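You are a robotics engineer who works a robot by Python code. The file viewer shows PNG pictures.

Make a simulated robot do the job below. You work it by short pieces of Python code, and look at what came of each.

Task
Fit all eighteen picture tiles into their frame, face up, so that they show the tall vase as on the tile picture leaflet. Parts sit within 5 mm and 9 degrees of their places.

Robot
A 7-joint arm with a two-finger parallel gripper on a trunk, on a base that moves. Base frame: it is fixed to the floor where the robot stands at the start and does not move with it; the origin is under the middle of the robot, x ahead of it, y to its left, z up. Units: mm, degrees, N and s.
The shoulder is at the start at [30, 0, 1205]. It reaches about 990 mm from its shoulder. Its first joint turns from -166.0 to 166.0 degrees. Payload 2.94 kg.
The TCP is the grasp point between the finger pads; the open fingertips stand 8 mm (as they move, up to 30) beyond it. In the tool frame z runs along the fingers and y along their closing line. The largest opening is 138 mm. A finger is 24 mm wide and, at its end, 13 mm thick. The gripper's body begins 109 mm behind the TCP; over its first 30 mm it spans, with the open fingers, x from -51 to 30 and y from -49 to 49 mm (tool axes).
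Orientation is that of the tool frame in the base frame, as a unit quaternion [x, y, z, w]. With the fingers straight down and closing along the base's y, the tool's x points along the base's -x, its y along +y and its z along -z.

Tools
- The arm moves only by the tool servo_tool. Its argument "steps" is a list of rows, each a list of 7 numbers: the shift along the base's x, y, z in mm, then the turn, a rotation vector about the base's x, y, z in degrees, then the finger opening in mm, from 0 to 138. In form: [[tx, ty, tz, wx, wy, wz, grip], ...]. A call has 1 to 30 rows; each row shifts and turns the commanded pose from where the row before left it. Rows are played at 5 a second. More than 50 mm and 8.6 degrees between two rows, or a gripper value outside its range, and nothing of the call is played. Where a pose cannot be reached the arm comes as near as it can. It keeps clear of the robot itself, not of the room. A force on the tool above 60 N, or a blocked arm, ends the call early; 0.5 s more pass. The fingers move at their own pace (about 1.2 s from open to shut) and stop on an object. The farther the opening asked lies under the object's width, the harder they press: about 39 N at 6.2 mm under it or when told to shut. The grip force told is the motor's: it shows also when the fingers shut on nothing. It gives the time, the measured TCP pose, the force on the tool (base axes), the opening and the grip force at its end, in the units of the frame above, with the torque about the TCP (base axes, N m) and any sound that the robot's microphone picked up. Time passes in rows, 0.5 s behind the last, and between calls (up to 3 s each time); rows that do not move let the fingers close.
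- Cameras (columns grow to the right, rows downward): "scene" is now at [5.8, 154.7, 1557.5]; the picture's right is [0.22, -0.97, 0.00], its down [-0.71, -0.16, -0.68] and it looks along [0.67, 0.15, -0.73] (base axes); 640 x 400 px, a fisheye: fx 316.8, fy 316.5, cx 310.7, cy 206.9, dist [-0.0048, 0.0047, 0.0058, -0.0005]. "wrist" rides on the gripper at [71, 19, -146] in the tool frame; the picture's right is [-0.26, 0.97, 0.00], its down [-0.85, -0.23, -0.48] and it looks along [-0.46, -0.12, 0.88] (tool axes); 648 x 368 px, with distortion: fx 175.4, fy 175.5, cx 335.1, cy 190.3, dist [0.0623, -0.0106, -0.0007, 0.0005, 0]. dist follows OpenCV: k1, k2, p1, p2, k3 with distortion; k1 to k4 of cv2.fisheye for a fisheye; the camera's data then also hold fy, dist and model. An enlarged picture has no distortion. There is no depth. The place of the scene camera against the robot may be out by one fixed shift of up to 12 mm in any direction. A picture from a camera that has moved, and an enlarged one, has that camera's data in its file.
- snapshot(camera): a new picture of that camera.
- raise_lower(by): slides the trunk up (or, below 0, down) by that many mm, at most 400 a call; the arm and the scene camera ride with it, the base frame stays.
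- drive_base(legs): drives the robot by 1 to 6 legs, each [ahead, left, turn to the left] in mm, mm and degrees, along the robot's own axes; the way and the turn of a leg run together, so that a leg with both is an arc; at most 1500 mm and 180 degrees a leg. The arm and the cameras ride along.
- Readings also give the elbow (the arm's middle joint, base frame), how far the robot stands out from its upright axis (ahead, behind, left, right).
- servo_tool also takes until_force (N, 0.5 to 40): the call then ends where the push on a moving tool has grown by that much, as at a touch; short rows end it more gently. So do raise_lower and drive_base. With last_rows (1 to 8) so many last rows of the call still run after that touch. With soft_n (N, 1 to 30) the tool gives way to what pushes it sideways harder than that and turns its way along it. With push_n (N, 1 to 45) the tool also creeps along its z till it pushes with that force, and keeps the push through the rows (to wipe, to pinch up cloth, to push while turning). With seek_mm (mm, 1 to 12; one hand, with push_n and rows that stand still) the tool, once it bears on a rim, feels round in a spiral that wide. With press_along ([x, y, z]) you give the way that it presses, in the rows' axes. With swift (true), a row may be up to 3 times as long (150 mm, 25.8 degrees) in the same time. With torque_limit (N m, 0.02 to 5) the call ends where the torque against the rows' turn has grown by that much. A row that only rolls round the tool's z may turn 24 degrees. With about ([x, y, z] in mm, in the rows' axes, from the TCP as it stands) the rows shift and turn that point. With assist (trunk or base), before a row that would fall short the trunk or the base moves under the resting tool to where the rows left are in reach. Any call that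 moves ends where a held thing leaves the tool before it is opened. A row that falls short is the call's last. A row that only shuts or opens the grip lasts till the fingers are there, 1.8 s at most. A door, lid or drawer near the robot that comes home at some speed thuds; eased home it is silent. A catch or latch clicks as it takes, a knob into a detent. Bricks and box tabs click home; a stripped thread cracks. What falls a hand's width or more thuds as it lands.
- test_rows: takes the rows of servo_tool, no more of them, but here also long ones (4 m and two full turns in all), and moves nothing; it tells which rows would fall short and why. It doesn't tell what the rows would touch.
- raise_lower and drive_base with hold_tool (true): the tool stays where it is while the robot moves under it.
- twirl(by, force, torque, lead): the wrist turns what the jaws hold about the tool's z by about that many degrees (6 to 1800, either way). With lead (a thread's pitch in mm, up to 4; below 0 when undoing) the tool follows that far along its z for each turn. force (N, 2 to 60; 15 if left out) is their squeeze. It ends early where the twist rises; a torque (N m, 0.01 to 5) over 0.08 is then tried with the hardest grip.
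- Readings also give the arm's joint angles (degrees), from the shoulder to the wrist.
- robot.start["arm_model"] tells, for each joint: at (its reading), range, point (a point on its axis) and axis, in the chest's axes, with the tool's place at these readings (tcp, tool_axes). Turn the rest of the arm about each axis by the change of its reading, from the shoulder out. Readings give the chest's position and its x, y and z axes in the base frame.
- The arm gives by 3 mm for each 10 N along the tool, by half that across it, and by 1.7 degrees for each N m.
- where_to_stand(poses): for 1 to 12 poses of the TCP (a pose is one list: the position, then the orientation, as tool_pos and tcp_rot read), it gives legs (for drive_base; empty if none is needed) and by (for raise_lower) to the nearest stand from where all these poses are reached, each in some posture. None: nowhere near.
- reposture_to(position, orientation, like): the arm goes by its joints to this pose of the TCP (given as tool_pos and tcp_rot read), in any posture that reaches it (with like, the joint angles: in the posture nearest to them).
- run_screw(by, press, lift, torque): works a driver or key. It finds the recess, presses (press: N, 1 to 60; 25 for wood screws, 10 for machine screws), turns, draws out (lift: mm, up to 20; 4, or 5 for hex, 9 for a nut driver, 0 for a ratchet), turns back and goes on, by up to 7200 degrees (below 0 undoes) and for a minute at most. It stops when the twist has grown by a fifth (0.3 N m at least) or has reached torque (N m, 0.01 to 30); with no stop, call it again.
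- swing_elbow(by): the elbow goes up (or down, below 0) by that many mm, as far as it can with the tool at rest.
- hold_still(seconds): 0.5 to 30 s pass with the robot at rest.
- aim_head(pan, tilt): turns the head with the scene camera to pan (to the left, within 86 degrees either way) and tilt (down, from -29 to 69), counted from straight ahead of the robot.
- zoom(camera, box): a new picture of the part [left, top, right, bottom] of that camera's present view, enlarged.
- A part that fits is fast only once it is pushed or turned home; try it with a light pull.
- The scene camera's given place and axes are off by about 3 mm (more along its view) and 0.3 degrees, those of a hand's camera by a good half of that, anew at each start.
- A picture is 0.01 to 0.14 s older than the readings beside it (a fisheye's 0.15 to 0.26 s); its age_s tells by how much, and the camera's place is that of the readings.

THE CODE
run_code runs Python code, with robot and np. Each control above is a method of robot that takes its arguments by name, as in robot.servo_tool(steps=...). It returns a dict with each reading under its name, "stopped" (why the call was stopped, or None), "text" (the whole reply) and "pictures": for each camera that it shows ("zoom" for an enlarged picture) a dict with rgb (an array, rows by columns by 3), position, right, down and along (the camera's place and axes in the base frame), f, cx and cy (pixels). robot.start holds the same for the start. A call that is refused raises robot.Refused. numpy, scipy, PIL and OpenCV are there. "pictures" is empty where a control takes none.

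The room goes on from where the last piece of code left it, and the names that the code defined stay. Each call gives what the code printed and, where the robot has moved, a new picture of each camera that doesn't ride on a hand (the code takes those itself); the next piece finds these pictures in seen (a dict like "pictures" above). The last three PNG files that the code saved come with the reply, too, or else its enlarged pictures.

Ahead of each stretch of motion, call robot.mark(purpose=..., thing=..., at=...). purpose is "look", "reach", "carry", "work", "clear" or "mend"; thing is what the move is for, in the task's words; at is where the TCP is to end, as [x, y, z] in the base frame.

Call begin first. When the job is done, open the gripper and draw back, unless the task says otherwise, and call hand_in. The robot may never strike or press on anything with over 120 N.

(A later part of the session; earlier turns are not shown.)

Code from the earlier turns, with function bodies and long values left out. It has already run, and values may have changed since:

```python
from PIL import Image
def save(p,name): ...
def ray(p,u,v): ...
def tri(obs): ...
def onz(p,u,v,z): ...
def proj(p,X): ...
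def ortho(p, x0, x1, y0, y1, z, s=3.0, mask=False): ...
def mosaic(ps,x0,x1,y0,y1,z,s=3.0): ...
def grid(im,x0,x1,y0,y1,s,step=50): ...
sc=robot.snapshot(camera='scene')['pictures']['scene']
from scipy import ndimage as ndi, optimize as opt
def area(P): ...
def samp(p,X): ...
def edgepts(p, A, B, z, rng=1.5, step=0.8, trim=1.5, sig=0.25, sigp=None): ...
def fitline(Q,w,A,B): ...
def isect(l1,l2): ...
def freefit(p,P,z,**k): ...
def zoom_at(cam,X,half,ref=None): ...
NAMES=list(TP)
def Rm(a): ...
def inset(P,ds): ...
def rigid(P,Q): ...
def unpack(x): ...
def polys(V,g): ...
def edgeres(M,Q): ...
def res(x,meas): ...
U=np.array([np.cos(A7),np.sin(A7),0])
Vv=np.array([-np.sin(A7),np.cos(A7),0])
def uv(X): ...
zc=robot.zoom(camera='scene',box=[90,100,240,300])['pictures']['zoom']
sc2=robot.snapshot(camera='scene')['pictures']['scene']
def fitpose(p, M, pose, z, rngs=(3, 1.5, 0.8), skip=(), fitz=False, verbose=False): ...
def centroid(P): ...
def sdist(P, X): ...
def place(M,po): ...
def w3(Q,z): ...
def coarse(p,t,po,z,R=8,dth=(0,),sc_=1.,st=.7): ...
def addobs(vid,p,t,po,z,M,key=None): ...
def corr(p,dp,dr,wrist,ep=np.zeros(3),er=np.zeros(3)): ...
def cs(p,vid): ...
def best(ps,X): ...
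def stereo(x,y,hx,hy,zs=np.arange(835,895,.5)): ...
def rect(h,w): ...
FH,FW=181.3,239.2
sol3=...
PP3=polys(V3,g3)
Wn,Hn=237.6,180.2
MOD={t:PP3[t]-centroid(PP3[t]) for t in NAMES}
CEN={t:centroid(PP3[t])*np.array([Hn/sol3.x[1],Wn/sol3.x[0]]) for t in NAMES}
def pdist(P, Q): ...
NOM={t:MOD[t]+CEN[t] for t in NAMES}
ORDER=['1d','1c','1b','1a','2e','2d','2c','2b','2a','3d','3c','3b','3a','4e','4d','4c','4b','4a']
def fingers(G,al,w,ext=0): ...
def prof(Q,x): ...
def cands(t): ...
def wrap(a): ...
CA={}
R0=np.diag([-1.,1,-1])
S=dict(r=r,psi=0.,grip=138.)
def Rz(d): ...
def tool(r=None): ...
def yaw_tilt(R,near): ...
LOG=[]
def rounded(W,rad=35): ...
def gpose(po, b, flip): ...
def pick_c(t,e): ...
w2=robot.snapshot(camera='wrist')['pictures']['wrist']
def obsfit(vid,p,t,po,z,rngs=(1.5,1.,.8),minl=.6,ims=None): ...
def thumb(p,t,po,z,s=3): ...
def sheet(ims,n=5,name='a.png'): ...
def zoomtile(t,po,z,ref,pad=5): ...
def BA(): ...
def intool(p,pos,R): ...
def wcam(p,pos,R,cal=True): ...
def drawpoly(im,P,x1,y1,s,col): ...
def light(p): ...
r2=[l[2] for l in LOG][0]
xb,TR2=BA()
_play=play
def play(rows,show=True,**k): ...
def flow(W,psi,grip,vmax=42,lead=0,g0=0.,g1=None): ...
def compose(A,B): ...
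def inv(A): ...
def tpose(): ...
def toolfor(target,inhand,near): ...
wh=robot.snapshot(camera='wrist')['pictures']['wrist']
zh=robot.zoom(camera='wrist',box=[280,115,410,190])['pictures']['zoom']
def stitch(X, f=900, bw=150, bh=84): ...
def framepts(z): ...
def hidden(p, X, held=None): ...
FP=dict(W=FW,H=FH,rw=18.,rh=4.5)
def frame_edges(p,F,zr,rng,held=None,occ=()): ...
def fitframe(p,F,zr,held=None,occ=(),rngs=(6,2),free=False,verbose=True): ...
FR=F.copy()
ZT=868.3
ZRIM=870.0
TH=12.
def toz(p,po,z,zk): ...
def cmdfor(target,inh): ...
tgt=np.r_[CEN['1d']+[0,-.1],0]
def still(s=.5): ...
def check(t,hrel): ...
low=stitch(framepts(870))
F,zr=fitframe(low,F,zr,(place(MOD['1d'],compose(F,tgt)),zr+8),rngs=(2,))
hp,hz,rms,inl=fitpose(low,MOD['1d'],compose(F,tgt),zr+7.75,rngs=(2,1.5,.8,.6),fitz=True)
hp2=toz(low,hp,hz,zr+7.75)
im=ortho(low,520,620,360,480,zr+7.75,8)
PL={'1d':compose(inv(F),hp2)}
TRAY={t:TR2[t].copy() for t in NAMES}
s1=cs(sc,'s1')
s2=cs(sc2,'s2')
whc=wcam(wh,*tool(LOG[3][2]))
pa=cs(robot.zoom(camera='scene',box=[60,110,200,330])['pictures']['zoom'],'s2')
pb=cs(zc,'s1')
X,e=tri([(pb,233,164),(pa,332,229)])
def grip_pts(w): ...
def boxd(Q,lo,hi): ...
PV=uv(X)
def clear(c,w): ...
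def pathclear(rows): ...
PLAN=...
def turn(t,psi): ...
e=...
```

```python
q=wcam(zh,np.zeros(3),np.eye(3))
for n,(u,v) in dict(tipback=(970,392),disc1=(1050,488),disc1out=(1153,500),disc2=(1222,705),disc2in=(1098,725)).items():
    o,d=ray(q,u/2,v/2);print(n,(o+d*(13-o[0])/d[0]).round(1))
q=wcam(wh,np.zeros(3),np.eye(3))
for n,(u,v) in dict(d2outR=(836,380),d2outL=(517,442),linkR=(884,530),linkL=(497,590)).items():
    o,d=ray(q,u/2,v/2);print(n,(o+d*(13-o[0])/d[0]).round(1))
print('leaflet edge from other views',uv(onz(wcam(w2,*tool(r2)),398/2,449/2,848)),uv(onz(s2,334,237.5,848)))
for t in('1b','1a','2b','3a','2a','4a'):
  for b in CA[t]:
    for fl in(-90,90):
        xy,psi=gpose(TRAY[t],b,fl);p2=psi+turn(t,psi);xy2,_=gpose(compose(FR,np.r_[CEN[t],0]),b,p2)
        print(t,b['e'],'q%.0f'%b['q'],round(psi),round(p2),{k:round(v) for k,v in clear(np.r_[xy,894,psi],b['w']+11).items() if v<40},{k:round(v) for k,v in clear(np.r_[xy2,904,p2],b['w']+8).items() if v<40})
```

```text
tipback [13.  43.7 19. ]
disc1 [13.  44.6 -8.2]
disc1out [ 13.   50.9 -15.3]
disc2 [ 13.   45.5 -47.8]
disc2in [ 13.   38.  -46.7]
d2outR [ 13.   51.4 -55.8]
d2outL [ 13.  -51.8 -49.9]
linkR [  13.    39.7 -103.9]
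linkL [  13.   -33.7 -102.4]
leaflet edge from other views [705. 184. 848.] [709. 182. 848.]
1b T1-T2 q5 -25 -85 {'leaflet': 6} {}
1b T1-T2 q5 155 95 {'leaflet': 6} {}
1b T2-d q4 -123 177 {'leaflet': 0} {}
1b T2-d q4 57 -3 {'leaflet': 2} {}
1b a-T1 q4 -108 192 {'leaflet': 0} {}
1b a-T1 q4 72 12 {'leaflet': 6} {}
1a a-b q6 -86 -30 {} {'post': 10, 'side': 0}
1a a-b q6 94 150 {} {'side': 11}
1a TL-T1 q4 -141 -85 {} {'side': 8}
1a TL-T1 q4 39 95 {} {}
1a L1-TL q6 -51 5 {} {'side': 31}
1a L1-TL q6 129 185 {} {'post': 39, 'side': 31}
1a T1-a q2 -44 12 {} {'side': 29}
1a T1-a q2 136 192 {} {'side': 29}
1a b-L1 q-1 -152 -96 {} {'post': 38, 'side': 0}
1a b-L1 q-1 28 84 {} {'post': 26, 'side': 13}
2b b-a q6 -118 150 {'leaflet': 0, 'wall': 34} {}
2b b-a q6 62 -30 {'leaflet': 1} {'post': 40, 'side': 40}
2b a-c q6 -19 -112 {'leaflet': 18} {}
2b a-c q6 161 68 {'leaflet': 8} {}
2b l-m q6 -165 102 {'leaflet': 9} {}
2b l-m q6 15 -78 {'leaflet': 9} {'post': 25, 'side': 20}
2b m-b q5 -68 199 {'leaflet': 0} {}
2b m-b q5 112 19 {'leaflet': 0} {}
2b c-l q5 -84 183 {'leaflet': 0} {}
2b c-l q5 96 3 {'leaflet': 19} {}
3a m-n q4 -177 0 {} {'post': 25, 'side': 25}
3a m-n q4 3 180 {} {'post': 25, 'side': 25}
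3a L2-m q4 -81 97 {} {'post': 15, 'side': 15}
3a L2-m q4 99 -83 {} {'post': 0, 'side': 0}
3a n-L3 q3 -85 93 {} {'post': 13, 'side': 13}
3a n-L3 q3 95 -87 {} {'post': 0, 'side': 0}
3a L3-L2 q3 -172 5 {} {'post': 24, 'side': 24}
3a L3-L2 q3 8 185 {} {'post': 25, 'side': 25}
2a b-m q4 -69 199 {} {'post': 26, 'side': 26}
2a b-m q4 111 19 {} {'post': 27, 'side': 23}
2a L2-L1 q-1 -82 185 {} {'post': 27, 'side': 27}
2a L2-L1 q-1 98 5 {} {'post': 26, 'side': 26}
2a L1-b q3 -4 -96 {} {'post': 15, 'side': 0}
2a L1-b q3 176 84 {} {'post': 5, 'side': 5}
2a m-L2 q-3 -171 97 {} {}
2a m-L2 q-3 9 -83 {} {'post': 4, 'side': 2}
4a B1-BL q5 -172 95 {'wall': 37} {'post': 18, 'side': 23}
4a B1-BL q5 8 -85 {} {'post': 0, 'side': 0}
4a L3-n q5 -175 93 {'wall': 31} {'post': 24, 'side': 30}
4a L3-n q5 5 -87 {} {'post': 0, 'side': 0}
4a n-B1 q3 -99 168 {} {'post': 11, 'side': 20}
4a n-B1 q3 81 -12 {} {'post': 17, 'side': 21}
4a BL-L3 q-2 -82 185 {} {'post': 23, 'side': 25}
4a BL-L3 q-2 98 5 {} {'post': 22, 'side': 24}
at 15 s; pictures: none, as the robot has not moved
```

```python
def grip_pts(w):
    pts=[[x,sg*y,z] for sg in(1,-1) for x in(-14,14) for y,z in((w/2+14,30),(w/2+22,-8),(w/2+22,-50),(42,-100))]
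    pts+=[[x,y,z] for x in(-55,-10,34) for y in(-53,0,53) for z in(-105,-140,-175,-205)]
    pts+=[[71+dx,19+dy,-146+dz] for dx in(-25,28) for dy in(-28,28) for dz in(12,-45)]
    pts+=[[60*np.cos(a),60*np.sin(a),z] for a in np.arange(0,6.28,.5) for z in(-230,-280,-320)]
    return np.array(pts,float)
def regrip(t,e,s):
    b=dict(pick_c(t,e));Q=MOD[t]@Rm(b['al']);xs=np.arange(s-11.5,s+11.51,.25);pr=np.array([prof(Q,x) or (99,-99) for x in xs]);lo,hi=pr[:,0].min(),pr[:,1].max()
    b.update(s=s,w=hi-lo,G=np.array([s,(lo+hi)/2])@Rm(b['al']).T);k=ORDER.index(t)
    b['ct']=min([pdist(place(f,TRAY[t]),place(MOD[o],TRAY[o])) for f in fingers(b['G'],b['al'],b['w'],5) for o in ORDER[k+1:]]+[30])
    b['cf']=min([pdist(f+CEN[t],NOM[o]) for f in fingers(b['G'],b['al'],b['w'],0) for o in ORDER[:k]]+[30])
    print(t,e,'s',s,'w %.1f tray %.1f frame %.1f'%(b['w'],b['ct'],b['cf']));return b
def fitpose(p,M,pose,z,rngs=(3,1.5,.8),fitz=False,mask=None,zw=.01):
    pose=np.array(pose,float);C=np.array(p['position'],float);z0=z
    for rng in rngs:
        P=place(M,pose);D=[]
        for i in range(len(P)):
            Q,w,n=edgepts(p,P[i],P[(i+1)%len(P)],z,rng=rng,sigp=rng)
            if len(Q):
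                if mask is not None: w=w*~mask(w3(Q,z))
                D.append((i,Q,np.clip(w/40,0,1)))
        def f(x):
            P=place(M,x);r=[];k=((z+x[3]-C[2])/(z-C[2])) if fitz else 1
            for i,Q,w in D:
                A,B=P[i],P[(i+1)%len(P)];t=(B-A)/np.linalg.norm(B-A);n=np.array([t[1],-t[0]]);r.append(w*((C[:2]+(Q-C[:2])*k-A)@n))
            return np.r_[np.concatenate(r),zw*(z+x[3]-z0),.05*(x[:2]-pose[:2]),x[2]-pose[2]]
        s=opt.least_squares(f,np.r_[pose,0],loss='soft_l1' if rng<1 else 'cauchy',f_scale=max(.2,rng*.2),x_scale=[1,1,.03,1]);pose=s.x[:3]
        if fitz: z=z+s.x[3]
    w=np.concatenate([d[2] for d in D]);r=s.fun[:-4][w>.3]/w[w>.3]
    return pose,z,(np.sqrt(np.mean(np.clip(r,-.5,.5)**2)) if len(r) else 9.),(np.abs(r)<.35).sum()/len(w)
LABEL={'1a':'sun','1b':'vase rim, left','1c':'vase rim, right','2a':'row 2, sun and hill','2b':'row 2, vase left','2c':'row 2, vase stripes','2d':'row 2, vase right','2e':'row 2, cloud and hill','3a':'row 3, left hill','3b':'row 3, vase left','3c':'row 3, vase right','3d':'row 3, right hill','4a':'bottom left corner','4b':'plate, left','4c':'vase foot','4d':'plate, right','4e':'bottom right corner','1d':'clouds'}
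def thing(t): return 'picture tile (%s)'%LABEL[t]
H={}
def hold(n=1): return [[0,0,0,0,0,0,None]]*n
def fin(rows,n=1): return rows+[[0,0,0,0,0,0,rows[-1][6]] for _ in range(n)]
def tilezoom(t,po,z): return wcam(zoomtile(t,po,z,wcam(wh,*tool()),9),*tool())
def reach(t,b,fl,d=4.5,via=(),op=11,go=True):
    xy,psi=gpose(TRAY[t],b,fl);z=887.2+TH-d;c=S['cmd'];zs=940
    rows=flow([[c[0],c[1],zs]]+[[*v,zs+5] for v in via]+[[*xy,zs],[*xy,z+9]],psi,b['w']+op,lead=14,g0=14)
    rows[-1][2]-=3;rows[-2][2]-=1;rows+=[[0,0,-3,0,0,0,b['w']+op],[0,0,-2,0,0,0,b['w']+op]]
    pc=pathclear(rows);print(t,'reach',xy.round(1),round(psi,1),len(rows),pc)
    tr=robot.test_rows(steps=[[float(x) for x in w] for w in rows[:30]])['text']
    if min(pc.values())<8 or len(rows)>30 or 'every row' not in tr or not go: print('NOT RUN',tr);return False
    robot.mark(purpose='reach',thing=thing(t),at=[*map(float,xy),z]);r=play(rows)
    H.clear();H.update(t=t,b=b,d=d);return lookgrip()
def lookgrip():
    t,b=H['t'],H['b'];p=tilezoom(t,TRAY[t],ZT);po,s=coarse(p,t,TRAY[t],ZT,R=4,dth=(-1,0,1),st=.5);po,z,rms,inl=fitpose(p,MOD[t],po,ZT,rngs=(1.2,.8,.6),fitz=True)
    ih=compose(inv(tpose()),toz(p,po,z,ZT));G=place(b['G'][None],ih)[0];ea=(np.degrees(ih[2]+b['al'])+90)%180-90
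    print('grip point off',G.round(1),'angle %.1f'%ea,'ztop %.1f'%z,rms.round(2),inl.round(2));H.update(pre=p,ih=ih,G=G,ea=ea,zpre=z,ztcp=tool()[0][2]);save(p,'a.png')
    return inl>.6 and abs(G[1])<2.5 and abs(G[0])<2.5 and abs(ea)<2.5 and abs(z-ZT)<2.5 and S['r']['stopped'] is None
def grasp(sq=4.):
    t,b=H['t'],H['b'];r=play([[0,0,0,0,0,0,b['w']-sq]])
    p=tilezoom(t,TRAY[t],ZT);po,s=coarse(p,t,compose(tpose(),H['ih']),ZT,R=3,dth=(-6,-4,-2,0,2,4,6),st=.5);po,z,rms,inl=fitpose(p,MOD[t],po,ZT,rngs=(1.2,.8,.6),fitz=True);zt=tool()[0][2]
    est=np.array([ZT-zt,ZT-S['cmd'][2],z-zt+.3,H['zpre']-H['ztcp']+.3]);H['hrel']=est.mean();H['ih']=compose(inv(tpose()),toz(p,po,z,zt+H['hrel']));H['zs']=z-zt
    print('held: w %.1f vs %.1f'%(r['width'],b['w']),'hrel',est.round(1),'pose',H['ih'][:2].round(1),'angle %.1f'%((np.degrees(H['ih'][2]+b['al'])+90)%180-90),rms.round(2),inl.round(2));save(p,'b.png')
    return inl>.6 and r['grip_force']>10
b=regrip('1c','T2-T3',7)
ok=reach('1c',b,97);print(ok)
if ok: print(grasp())
```

```text
1c T2-T3 s 7 w 44.0 tray 22.6 frame 17.4
1c reach [449.  191.2] 97.4 14 {'leaflet': 51, 'post': 218, 'side': 207, 'wall': 255}
pos [449.  190.2 895.2] psi 97.54 tilt [ 0.25 -0.06] F [0.3, 0.2, 0.4] w 54.9 gf 0.1 stop None t 18.3 []
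grip point off [ 0.6 -0.3] angle -0.4 ztop 869.5 0.14 1.0
True
pos [449.1 190.2 895.3] psi 97.54 tilt [0.16 0.01] F [0.6, -0.3, -0.4] w 44.0 gf 14.3 stop None t 18.8 []
held: w 44.0 vs 44.0 hrel [-27.  -26.4 -25.5 -25.4] pose [-7.  -0.8] angle -0.3 0.18 0.95
True
at 19 s; pictures: scene, a.png, b.png
```

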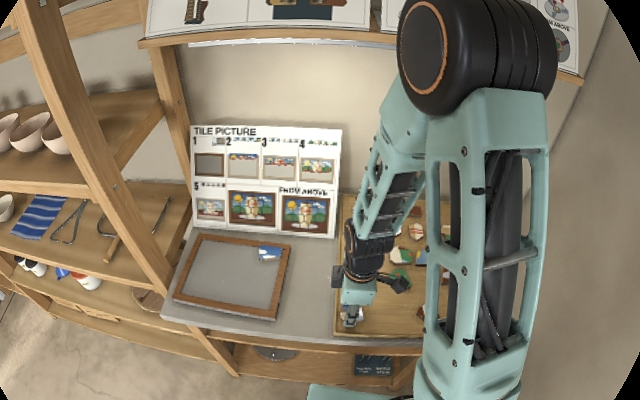

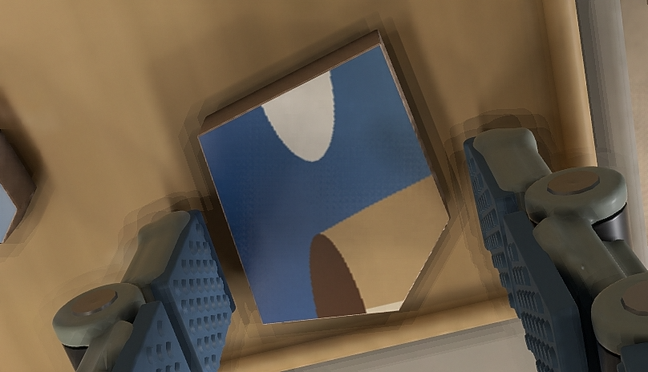

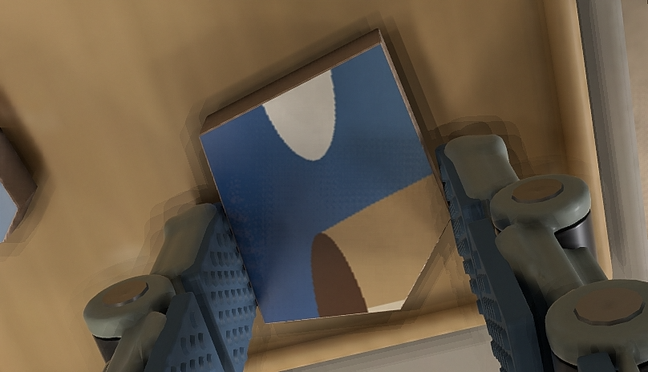

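```python
SH={'1d':(.2,-.3),'1c':(.2,-.6),'1b':(.2,-.9),'1a':(.2,-.5),'2e':(.5,-.3),'2d':(.5,-.6),'2c':(.5,-.8),'2b':(.5,-1.),'2a':(.5,-.5),'3d':(.7,-.3),'3c':(.7,-.6),'3b':(.7,-.9),'3a':(.7,-.5),'4e':(.35,-.3),'4d':(.35,-.6),'4c':(.35,-.8),'4b':(.35,-1.),'4a':(.35,-.5)}
def near(t): return [o for o in PL if o!=t and pdist(NOM[t],NOM[o])<5]
def clears(t,po):
    P=place(MOD[t],po);out={o:pdist(P,place(MOD[o],PL[o])) for o in near(t)}
    for n,v in dict(top=FH/2-P[:,0].max(),bot=FH/2+P[:,0].min(),left=FW/2-P[:,1].max(),right=FW/2+P[:,1].min()).items():
        if v<8: out[n]=v
    return out
def solve(t,c0,lam,base):
    def f(x):
        po=base+x*[1,1,1/30];return sum(max(0,c0-v)**2 for v in clears(t,po).values())+lam*(x[:2]@x[:2])+max(lam,.5)*x[2]**2
    s=opt.minimize(f,[0,0,0],method='Nelder-Mead',options=dict(initial_simplex=np.r_[np.zeros((1,3)),np.eye(3)*.5],xatol=.01,fatol=1e-4));return base+s.x*[1,1,1/30]
def aims(t,c0=1.3):
    fin_=solve(t,c0,.15,np.r_[CEN[t]+SH[t],0]);ent=solve(t,2.8,.2,fin_);return ent,fin_
def fmt(t,po): return '(%.1f %.1f %.1fdeg)'%(*(po[:2]-CEN[t]),np.degrees(po[2]))+' '+' '.join('%s:%.1f'%kv for kv in clears(t,po).items())
def survey(held=True,upd=None,extra=()):
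    t=H['t'];p=stitch(framepts(872));zt=tool()[0][2];hd=None;out=dict(p=p)
    if held:
        pz=tilezoom(t,compose(tpose(),H['ih']),zt+H['hrel']);po,z,rms,inl=fitpose(pz,MOD[t],compose(tpose(),H['ih']),zt+H['hrel'],rngs=(1.5,.8,.6),fitz=True)
        ih=compose(inv(tpose()),toz(pz,po,z,zt+H['hrel']));dd=ih-H['ih'];print('  in hand moved',dd[:2].round(2),np.degrees(dd[2]).round(2),'dz %.1f'%(z-zt-H['zs']),rms.round(2),inl.round(2));H['ih']=ih;hd=(place(MOD[t],po),z);out.update(pz=pz,inl=inl)
    occ=[(place(MOD[o],compose(FR,PL[o])),ZRIM+7.75) for o in PL]
    F,zr=fitframe(p,FR,ZRIM,hd,occ,rngs=(4,),verbose=False);occ=[(place(MOD[o],compose(F,PL[o])),zr+7.75) for o in PL]
    F,zr=fitframe(p,F,zr,hd,occ,rngs=(1.5,),verbose=False);E=frame_edges(p,F,zr,1.5,hd,occ)
    print('  frame',(F-FR)[:2].round(1),np.degrees(F[2]-FR[2]).round(2),'z %.1f'%zr,[(e[0],e[1],len(e[3])) for e in E])
    for o in (near(t) if upd is None else upd):
        new=o in extra;zz=zr+7.75
        po,z,rms,inl=fitpose(p,MOD[o],compose(F,PL[o]),zz,rngs=(1.5,1.,.7) if new else (.9,.7),fitz=True,mask=lambda X:hidden(p,X,hd),zw=.01 if new else .4)
        q=compose(inv(F),toz(p,po,z,zz));dd=q-PL[o];use=inl>.45
        print('  ',o,'change',dd[:2].round(1),np.degrees(dd[2]).round(1),'dz %.1f'%(z-zz),rms.round(2),inl.round(2),'' if use else 'kept')
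        if use: PL[o]=q
    H.update(F=F,zr=zr,sv=out)
    c=compose(F,np.r_[CEN[t],0]);x1,y1=c[0]+65,c[1]+80;im=ortho(p,x1-130,x1,y1-160,y1,zr+7.75,6)
    for o in PL: drawpoly(im,place(MOD[o],compose(F,PL[o])),x1,y1,6,(255,0,255))
    if held:
        cur=compose(inv(F),compose(tpose(),H['ih']));print('  held at',fmt(t,cur),'bottom above floor %.1f'%(zt+H['hrel']-TH-zr+4.25));H['cur']=cur
        drawpoly(im,place(MOD[t],compose(F,cur)),x1,y1,6,(0,255,255))
    drawpoly(im,place(rect(FH,FW),F),x1,y1,6,(255,255,0));Image.fromarray(im).save('a.png')
def carry(via=(),go=True):
    t=H['t'];ent,fi=aims(t);c=S['cmd'];p2=c[3]+turn(t,c[3]);xy,psi=toolfor(compose(FR,ent),H['ih'],p2);z=ZRIM+7.75+5+TH-H['hrel'];zs=945
    rows=fin(flow([[c[0],c[1],zs]]+[[*v,zs+3] for v in via]+[[*xy,zs],[*xy,z]],psi,S['grip'],lead=16))
    pc=pathclear(rows);print(t,'carry',xy.round(1),round(psi,1),len(rows),pc)
    tr=robot.test_rows(steps=[[float(x) for x in w] for w in rows[:30]])['text']
    if min(pc.values())<8 or len(rows)>30 or 'every row' not in tr or not go: print('NOT RUN',tr);return False
    robot.mark(purpose='carry',thing=thing(t),at=[*map(float,xy),float(z-17)]);r=play(rows)
    if r['stopped']: return False
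    survey();ent,fi=aims(t);print('  entry',fmt(t,ent));print('  final',fmt(t,fi));return True
carry()
```

```text
1c carry [561.6 483.2] 95.1 13 {'leaflet': 63, 'post': 149, 'side': 146, 'wall': 278}
pos [561.8 484.  920.7] psi 95.51 tilt [ 0.01 -0.16] F [0.6, -0.1, -0.4] w 44.0 gf 18.8 stop None t 21.8 []
  in hand moved [0.02 0.01] -0.2 dz -0.8 0.17 0.96
  frame [-2.4  0.3] 0.16 z 870.8 [(0, 0, 53), (0, 1, 74), (0, 2, 115), (0, 3, 35), (1, 0, 87), (1, 1, 66), (1, 2, 122), (1, 3, 19)]
   1d change [ 0.2 -0.4] -0.0 dz 1.4 0.09 1.0 
  held at (1.3 1.1 0.1deg) 1d:2.6 top:0.0 bottom above floor 16.1
  entry (-1.2 0.5 0.0deg) 1d:2.6 top:2.6
  final (0.1 -0.5 0.0deg) 1d:1.3 top:1.3
at 22 s; pictures: scene, a.png
```

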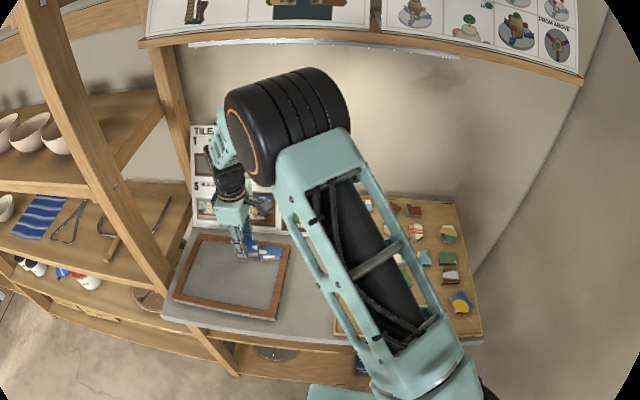

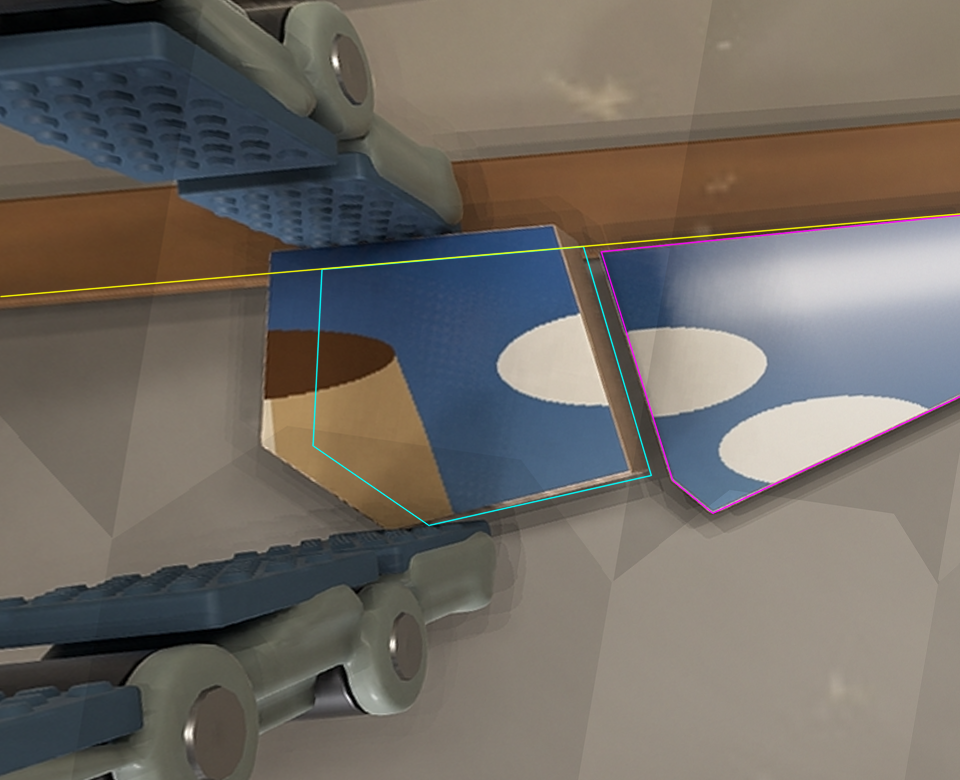

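```python
FR=np.array([492.2,502.9,np.radians(4.82)]);ZRIM=870.6;ZT=868.7
def insert(drop,c0=1.3,gapz=.9,slide=True):
    t=H['t'];F,zr=H['F'],H['zr'];ent,fi=aims(t,c0);zt=tool()[0][2];c=S['cmd'].copy()
    if not slide: ent=fi
    bottom=zt+H['hrel']-TH-(zr-4.25)           # tile bottom above the frame floor
    tip=zt-TIP-(zr+7.75)                        # fingertips above the neighbours' tops
    dz=tip-gapz if drop else bottom+.3
    (e,pe),(f,pf)=cmdfor(compose(F,ent),H['ih']),cmdfor(compose(F,fi),H['ih']);z1=c[2]-dz
    zs=c[2]-(bottom-TH)
    K=[np.r_[e,c[2]-1.,pe],np.r_[e,zs+1.5,pe],np.r_[e,zs-1.5,pe]]
    z=zs-1.5
    while z-z1>6: z-=3;K.append(np.r_[e,z,pe])
    K+=[np.r_[(e+f)/2,z1+min(2,(z-z1)*.6),(pe+pf)/2],np.r_[f,z1+.8,pf],np.r_[f,z1,pf]]
    D=np.diff(np.r_[[c],K],axis=0);rows=fin([[d[0],d[1],d[2],0,0,d[3],S['grip']] for d in D])
    robot.mark(purpose='carry',thing=thing(t),at=[*map(float,f),float(z1)]);r=play(rows,until_force=4);H['fi']=fi
    survey();print('  aim',fmt(t,fi),'tips above neighbours %.1f'%(tool()[0][2]-TIP-H['zr']-7.75));return r['stopped'] is None
def release(op=7):
    t=H['t'];robot.mark(purpose='clear',thing=thing(t),at=[float(x) for x in S['cmd'][:3]]);r=play([[0,0,0,0,0,0,H['b']['w']+op]])
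    PL[t]=H['cur'].copy();survey(False,near(t)+[t],extra=[t]);print('  lies at',fmt(t,PL[t]))
TIP=887.2-(ZT-TH);print(TIP)
insert(False)
```

```text
30.5
pos [560.2 481.8 904.4] psi 95.11 tilt [-0.07 -0.25] F [0.1, -0.2, -0.8] w 44.0 gf 18.7 stop None t 23.7 []
  in hand moved [-0.24 -0.1 ] 0.21 dz 0.2 0.18 0.94
  frame [-1.3  0.1] 0.2 z 869.6 [(0, 0, 57), (0, 1, 74), (0, 2, 115), (0, 3, 28), (1, 0, 71), (1, 1, 61), (1, 2, 90), (1, 3, 5)]
   1d change [-0.1 -0.2] -0.1 dz 1.1 0.13 0.78 
  held at (-0.3 -1.5 -0.2deg) 1d:0.6 top:1.6 bottom above floor 0.9
  aim (0.1 -0.5 0.0deg) 1d:1.5 top:1.3 tips above neighbours -3.5
at 24 s; pictures: scene, a.png
```

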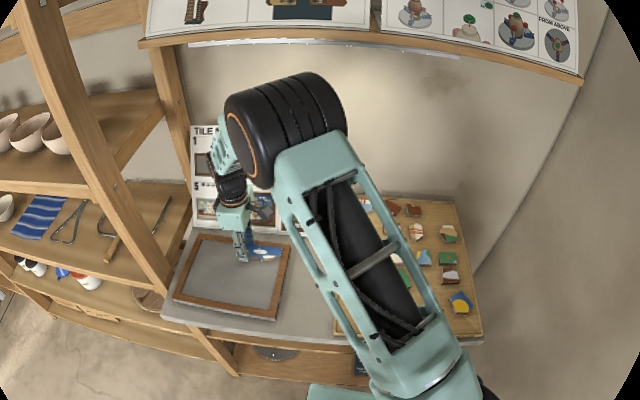

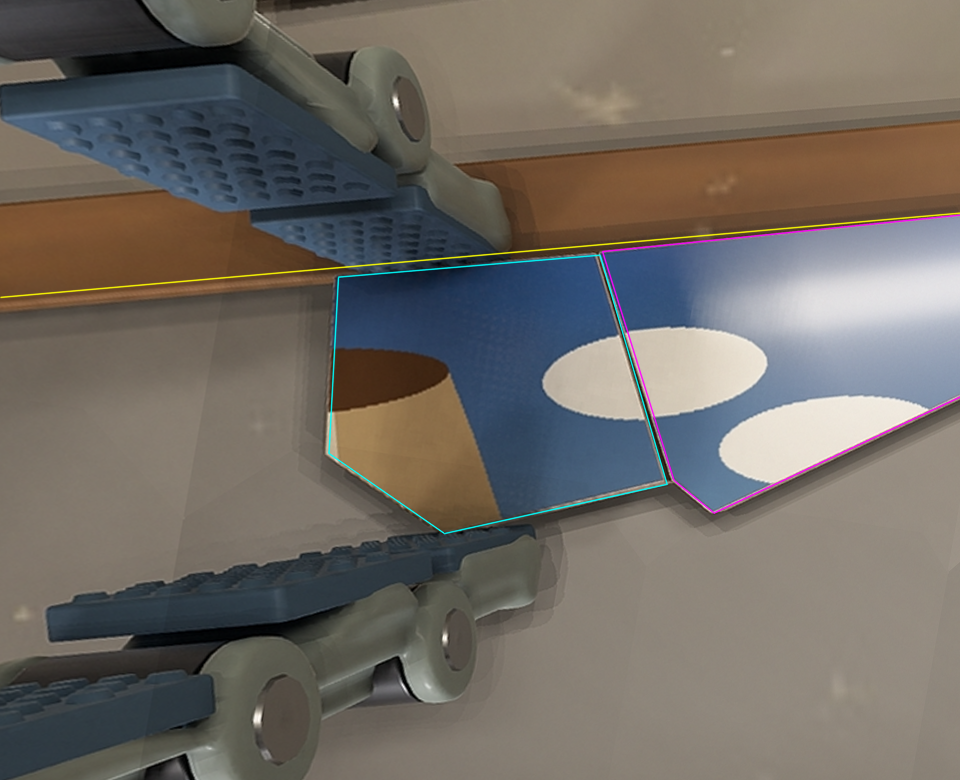

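```python
print(S['cmd']);release()
Image.open('a.png').save('c.png')
b=regrip('1b','T1-T2',-8)
ok=reach('1b',b,-25,via=[(600,290)]);print(ok)
if ok: print(grasp())
```

```text
[560.52869877 481.52445623 904.44349572  95.08289376]
pos [561.2 481.5 903.4] psi 95.11 tilt [-0.07 -0.25] F [0.4, 0.5, 0.6] w 51.1 gf 0.1 stop None t 24.3 []
  frame [-0.2 -0. ] 0.21 z 869.7 [(0, 0, 56), (0, 1, 74), (0, 2, 115), (0, 3, 26), (1, 0, 73), (1, 1, 60), (1, 2, 91), (1, 3, 4)]
   1d change [-0.1  0.1] -0.1 dz 1.7 0.13 1.0 
   1c change [ 0.  -0.1] 0.4 dz 2.5 0.17 0.7 
  lies at (-0.2 -1.5 0.1deg) 1d:0.5 top:1.6
1b T1-T2 s -8 w 45.8 tray 30.0 frame 14.4
1b reach [719.  206.3] -25.0 19 {'leaflet': 2, 'post': 149, 'side': 148, 'wall': 141}
NOT RUN every row is in reach
False
at 24 s; pictures: scene, a.png, c.png
```

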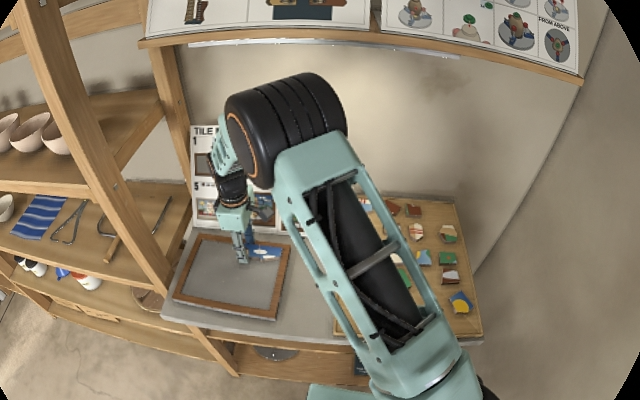

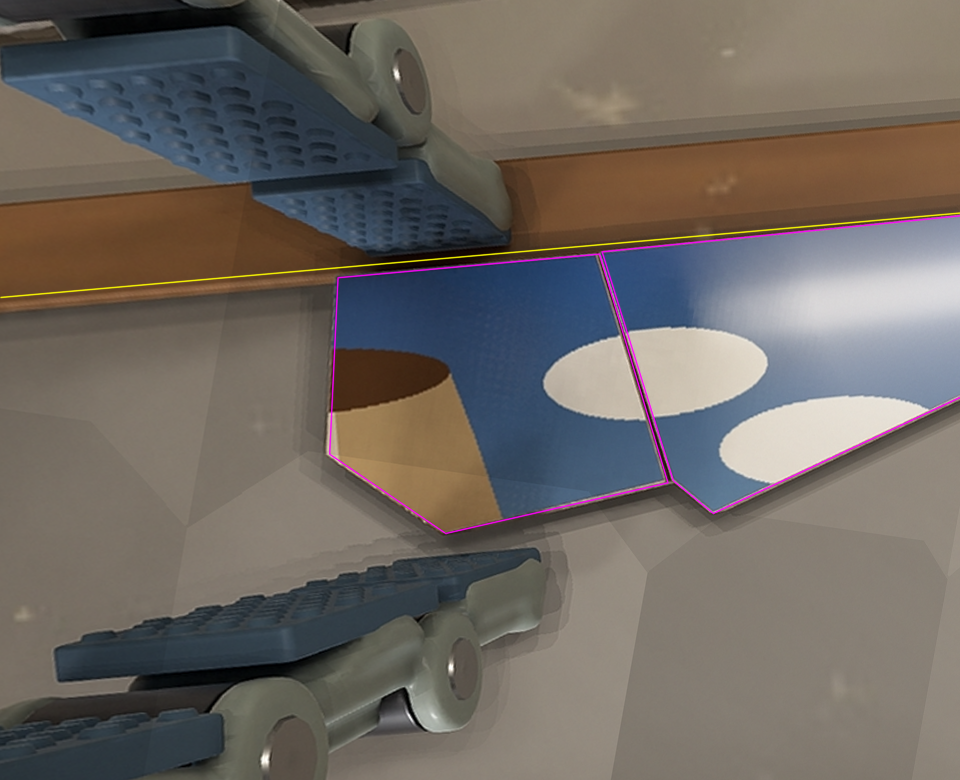

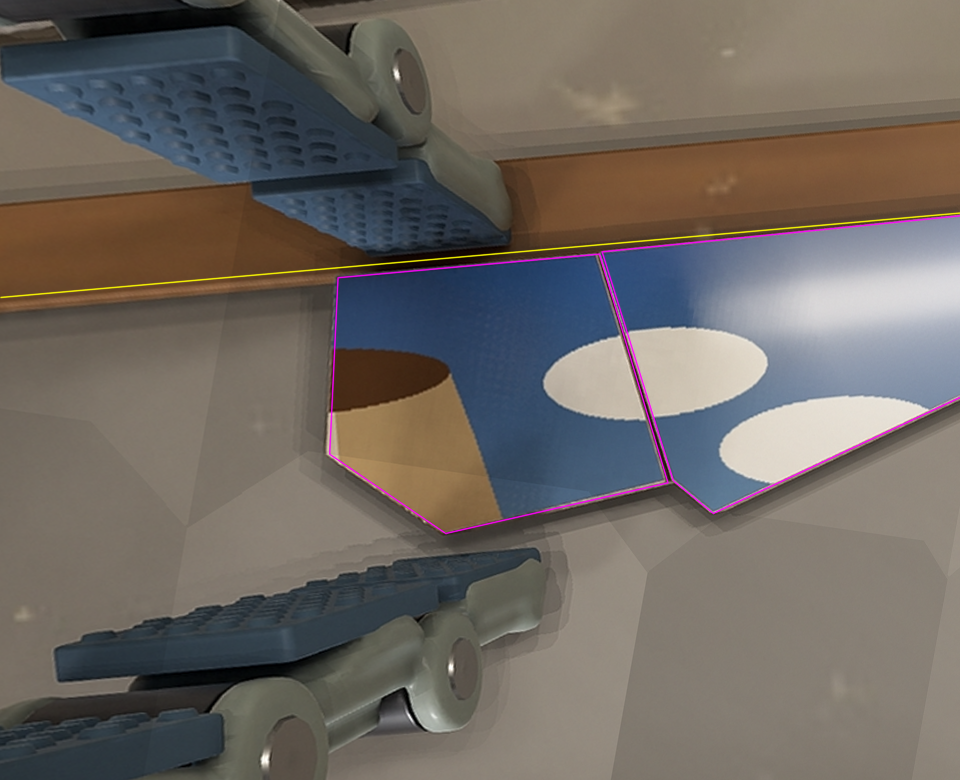

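```python
p=H['sv']['p'];occ=[(place(MOD[o],compose(H['F'],PL[o])),H['zr']+7.75) for o in PL]
F_,zr_=fitframe(p,H['F'],H['zr'],None,occ,rngs=(1.5,1.5),free=True)
xy,psi=gpose(TRAY['1b'],b,-25)
for zz in(894.7,915,940): print(clear(np.r_[xy,zz,psi],b['w']+11))
for via in([(620,200)],[(600,215)],[(640,185)]): reach('1b',b,-25,via=via,go=False)
```

```text
frame [491.83 502.9 ] 4.99 z 869.08 [ 0.04 -0.09  0.2  -0.18  1.28] [(0, 0, 1, 56, -0.03, 0.05), (0, 1, 1, 74, 0.03, 0.05), (0, 2, 1, 115, 0.0, 0.04), (0, 3, 1, 26, -0.01, 0.15), (1, 0, 0, 73, -0.01, 0.03), (1, 1, 0, 61, -0.03, 0.06), (1, 2, 0, 96, -0.01, 0.05), (1, 3, 0, 4, 0.16, 0.47)]
{'leaflet': np.float64(9.348835419546305), 'post': np.float64(424.5382747674438), 'side': np.float64(407.9718821174345), 'wall': np.float64(141.0121311680807)}
{'leaflet': np.float64(9.348835419546305), 'post': np.float64(424.5382747674438), 'side': np.float64(407.9718821174345), 'wall': np.float64(141.0121311680807)}
{'leaflet': np.float64(10.039658953250695), 'post': np.float64(424.5382747674438), 'side': np.float64(407.9718821174345), 'wall': np.float64(141.0121311680807)}
1b reach [719.  206.3] -25.0 19 {'leaflet': 8, 'post': 149, 'side': 148, 'wall': 141}
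NOT RUN every row is in reach
1b reach [719.  206.3] -25.0 19 {'leaflet': 8, 'post': 149, 'side': 148, 'wall': 141}
NOT RUN every row is in reach
1b reach [719.  206.3] -25.0 19 {'leaflet': 8, 'post': 149, 'side': 148, 'wall': 141}
NOT RUN every row is in reach
at 24 s; pictures: scene
```

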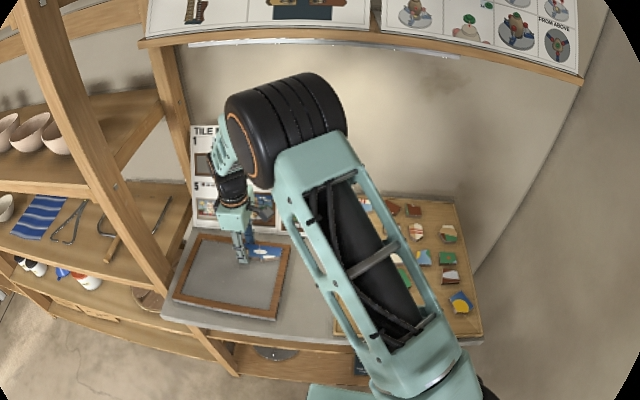

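```python
FH=182.6;FP.update(H=FH,rw=17.7,rh=4.15);ZRIM=870.1;ZT=868.5;TIP=887.2-(ZT-TH);FR=np.array([492.0,502.9,np.radians(4.9)])
Hn=181.0;CEN={t:centroid(PP3[t])*np.array([Hn/sol3.x[1],Wn/sol3.x[0]]) for t in NAMES};NOM={t:MOD[t]+CEN[t] for t in NAMES}
def clear(c,w):
    Pw=grip_pts(w)@(Rz(c[3])@R0).T+c[:3];Q=np.c_[Pw@U,Pw@Vv,Pw[:,2]]
    a=np.radians(30);L=np.c_[(Q[:,0]-703)*np.cos(a)-(Q[:,2]-846)*np.sin(a),Q[:,1],(Q[:,0]-703)*np.sin(a)+(Q[:,2]-846)*np.cos(a)]
    return dict(leaflet=boxd(L,[-3,177,0],[80,610,320]).min(),post=boxd(Q,[PV[0]-45,PV[1]-5,0],[PV[0]+45,PV[1]+60,2000]).min(),side=boxd(Q,[PV[0],PV[1]-5,0],[1000,1500,2000]).min(),wall=955-Q[:,0].max())
ok=reach('1b',b,-25,via=[(625,200)]);print(ok)
if ok: print(grasp())
```

```text
1b reach [719.  206.3] -25.0 19 {'leaflet': 11, 'post': 149, 'side': 148, 'wall': 141}
pos [719.7 205.3 893.8] psi -24.49 tilt [0.05 0.22] F [-0.4, -0.6, 0.1] w 56.4 gf 0.0 stop None t 28.6 []
grip point off [ 0.5 -0. ] angle 0.2 ztop 868.6 0.12 1.0
True
pos [719.8 205.3 893.8] psi -25.07 tilt [0.05 0.22] F [-0.5, -0.4, 0.2] w 46.1 gf 18.9 stop None t 29.3 []
held: w 46.1 vs 45.8 hrel [-25.3 -26.2 -24.8 -24.9] pose [-7.6  4.5] angle 0.7 0.15 0.95
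True
at 29 s; pictures: scene, a.png, b.png
```

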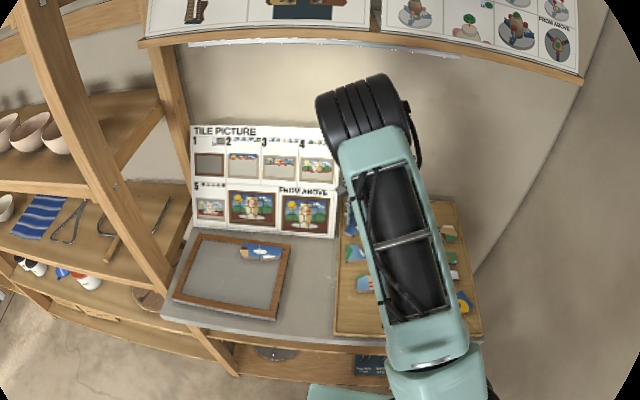

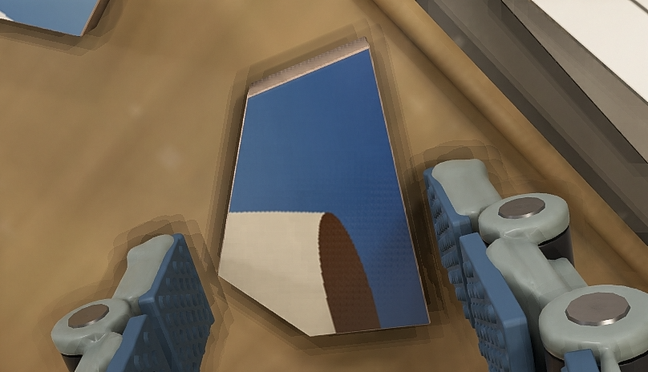

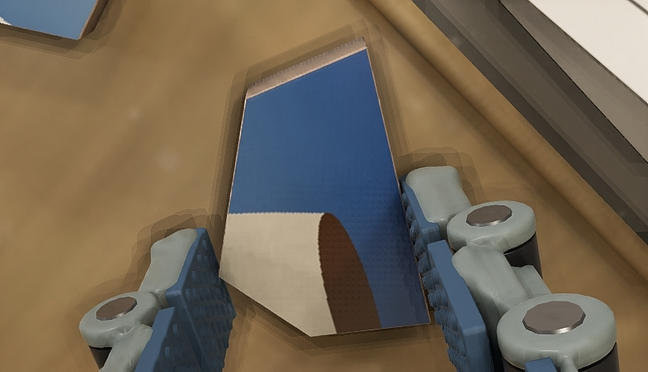

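```python
ok=carry(via=[(620,205)]);print(ok)
```

```text
1b carry [556.1 525.2] -85.8 16 {'leaflet': 19, 'post': 80, 'side': 64, 'wall': 141}
pos [556.9 526.  920.4] psi -85.79 tilt [0.08 0.08] F [0.2, 0.0, -1.3] w 46.1 gf 18.5 stop None t 32.8 []
  in hand moved [ 0.05 -0.01] -0.0 dz 0.2 0.16 0.97
  frame [ 0.1 -2.2] -0.01 z 870.1 [(0, 0, 28), (0, 1, 26), (0, 2, 84), (0, 3, 74), (1, 0, 53), (1, 1, 7), (1, 2, 81), (1, 3, 74)]
   1c change [0.1 0.1] 0.6 dz 0.8 0.13 0.44 kept
  held at (0.0 2.1 0.0deg) 1c:5.8 top:1.6 bottom above floor 17.2
  entry (-0.9 -0.8 -0.0deg) 1c:2.8 top:2.6
  final (0.2 -0.9 0.0deg) 1c:2.8 top:1.5
True
at 33 s; pictures: scene, a.png
```

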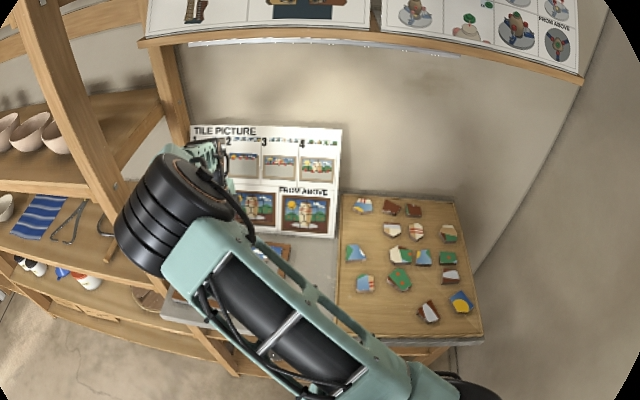

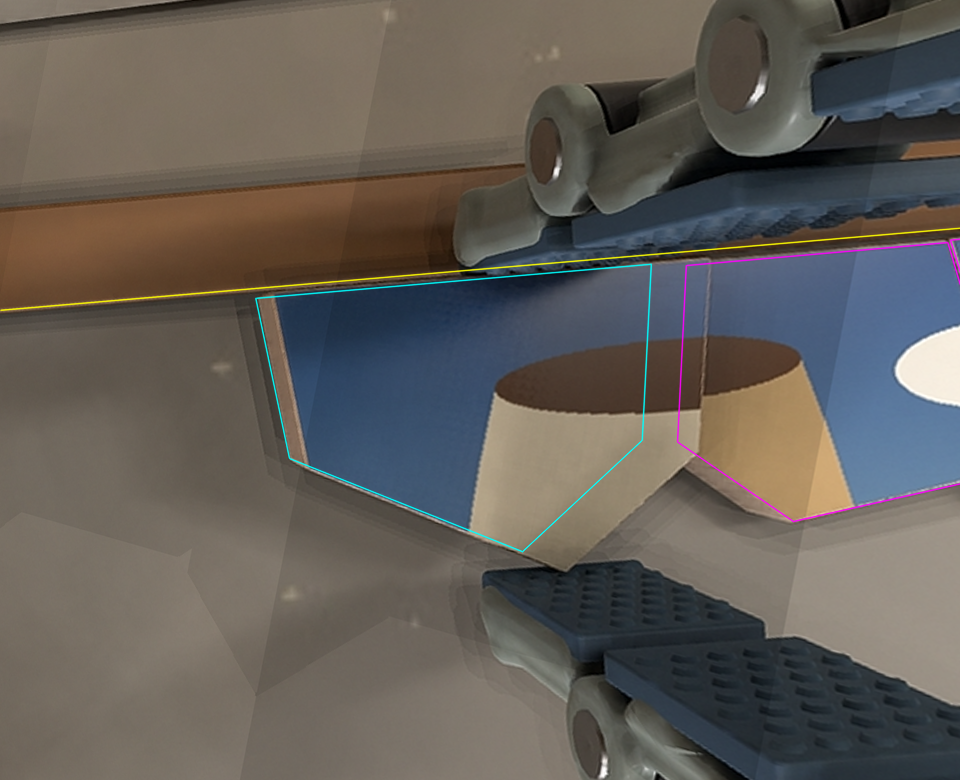

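```python
def good(lim=2.2):
    t=H['t'];c=clears(t,H['cur']);return min(c.values())>.2 and np.linalg.norm(H['cur'][:2]-CEN[t])<lim and abs(np.degrees(H['cur'][2]))<1.5
ok=insert(False)
if ok and good():
    release();Image.open('a.png').save('c.png')
    b=regrip('1a','TL-T1',-13)
    ok=reach('1a',b,39);print(ok)
    if ok: print(grasp())
```

```text
pos [557.7 522.  903.5] psi -85.70 tilt [0.24 0.09] F [-0.6, 0.3, 0.4] w 46.1 gf 18.5 stop stopped in row 9: the force on the tool changed by as much as was asked; the commanded pose now lies on the row's line, as far along as the tool got t 35.1 []
  in hand moved [-0.1   0.15] -0.44 dz 0.4 0.14 0.98
  frame [ 0.6 -2.7] 0.03 z 868.9 [(0, 0, 28), (0, 1, 9), (0, 2, 86), (0, 3, 67), (1, 0, 53), (1, 2, 67), (1, 3, 66)]
   1c change [-0.  0.] 0.6 dz -0.2 0.12 0.46 
  held at (0.1 -1.3 -0.4deg) 1c:2.1 top:1.3 bottom above floor 1.6
  aim (0.2 -0.9 0.0deg) 1c:2.6 top:1.5 tips above neighbours -3.8
at 35 s; pictures: scene, a.png
```

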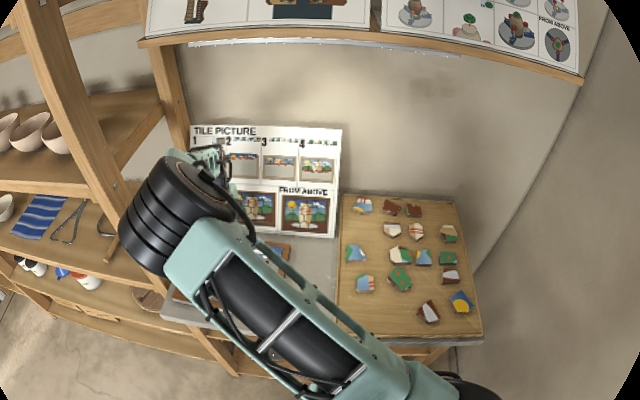

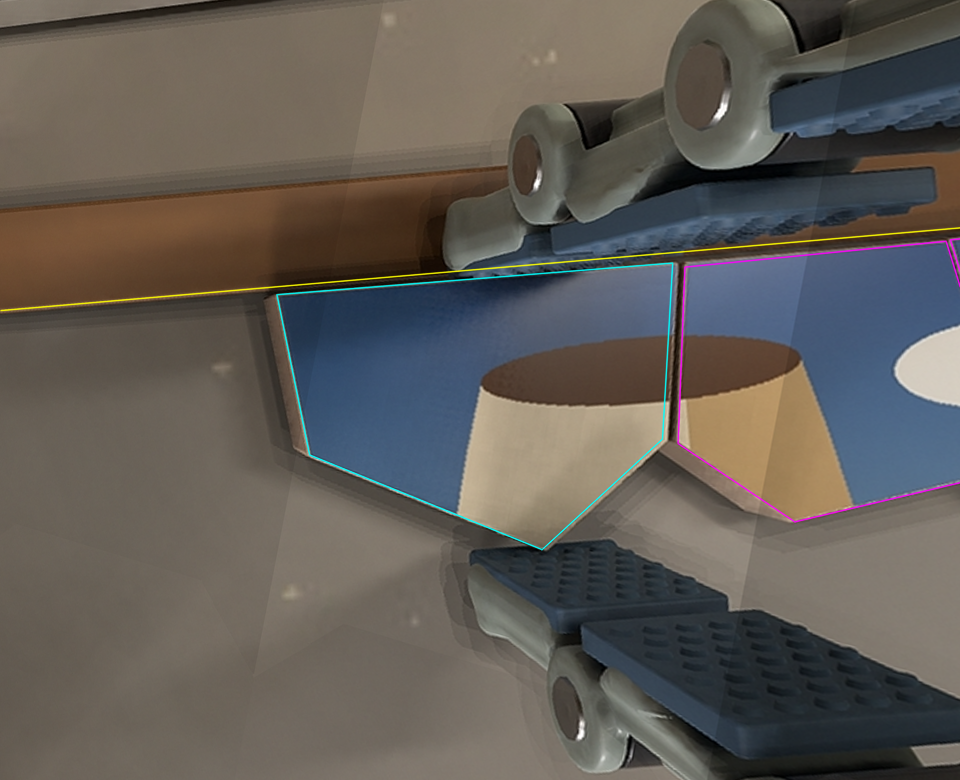

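```python
import re
rows=np.array(LOG[-1][0]);print(len(rows),rows[:,:3].round(1).tolist(),S['cmd'])
S['cmd']=np.array([556.1,525.2,0,-85.8])+rows.sum(0)[[0,1,2,5]];S['cmd'][2]=903.5;print(S['cmd'])
def play(rows,show=True,**k):
    r=_play(rows,show,**k);a=np.array(rows,float)[:,[0,1,2,5]]
    if r['stopped'] is None: S['cmd']=S['cmd']+a.sum(0)
    else:
        C=S['cmd']+np.r_[np.zeros((1,4)),np.cumsum(a,0)];D=np.concatenate([C[i]+np.linspace(0,1,11)[:,None]*a[i] for i in range(len(a))])
        S['cmd']=D[np.argmin(np.linalg.norm((D[:,:3]-r['tool_pos'])*[.5,.5,1],axis=1))]
    return r
release();Image.open('a.png').save('c.png')
b=regrip('1a','TL-T1',-13)
ok=reach('1a',b,39);print(ok)
if ok: print(grasp())
```

```text
9 [[-0.7, -3.0, -1.0], [0.0, 0.0, -2.7], [0.0, 0.0, -3.0], [0.0, 0.0, -3.0], [0.0, 0.0, -3.0], [0.6, -0.0, -2.8], [0.6, -0.0, -1.2], [0.0, 0.0, -0.8], [0.0, 0.0, 0.0]] [557.7        522.         903.5        -85.70381684]
[556.50558313 522.18775627 903.5        -85.83706182]
pos [557.8 521.9 903.5] psi -85.70 tilt [0.24 0.09] F [0.6, 0.9, 0.0] w 52.7 gf 0.1 stop None t 35.6 []
  frame [ 0.7 -2.8] 0.04 z 868.9 [(0, 0, 28), (0, 1, 10), (0, 2, 86), (0, 3, 67), (1, 0, 52), (1, 2, 67), (1, 3, 65)]
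   1c change [0.2 0.1] 0.2 dz 1.2 0.18 0.58 
   1b change [-0.1 -0.6] 0.0 dz 2.2 0.12 0.78 
  lies at (0.0 -1.9 -0.3deg) 1c:1.3 top:1.5
1a TL-T1 s -13 w 52.3 tray 29.9 frame 5.4
1a reach [509.8 -99. ] 39.0 22 {'leaflet': 51, 'post': 84, 'side': 67, 'wall': 277}
pos [511.4 -97.9 895.6] psi 39.15 tilt [0.07 0.15] F [-0.2, -0.1, -0.8] w 63.1 gf 0.0 stop None t 40.4 []
grip point off [ 0.2 -0.2] angle 0.1 ztop 868.5 0.17 0.95
True
pos [511.4 -97.9 895.6] psi 39.15 tilt [0.07 0.15] F [0.7, 0.3, 0.5] w 52.5 gf 14.0 stop None t 40.9 []
held: w 52.5 vs 52.3 hrel [-27.1 -26.2 -26.8 -26.8] pose [13.1 -2.4] angle 0.2 0.18 0.94
True
at 41 s; pictures: scene, c.png, a.png, b.png
```

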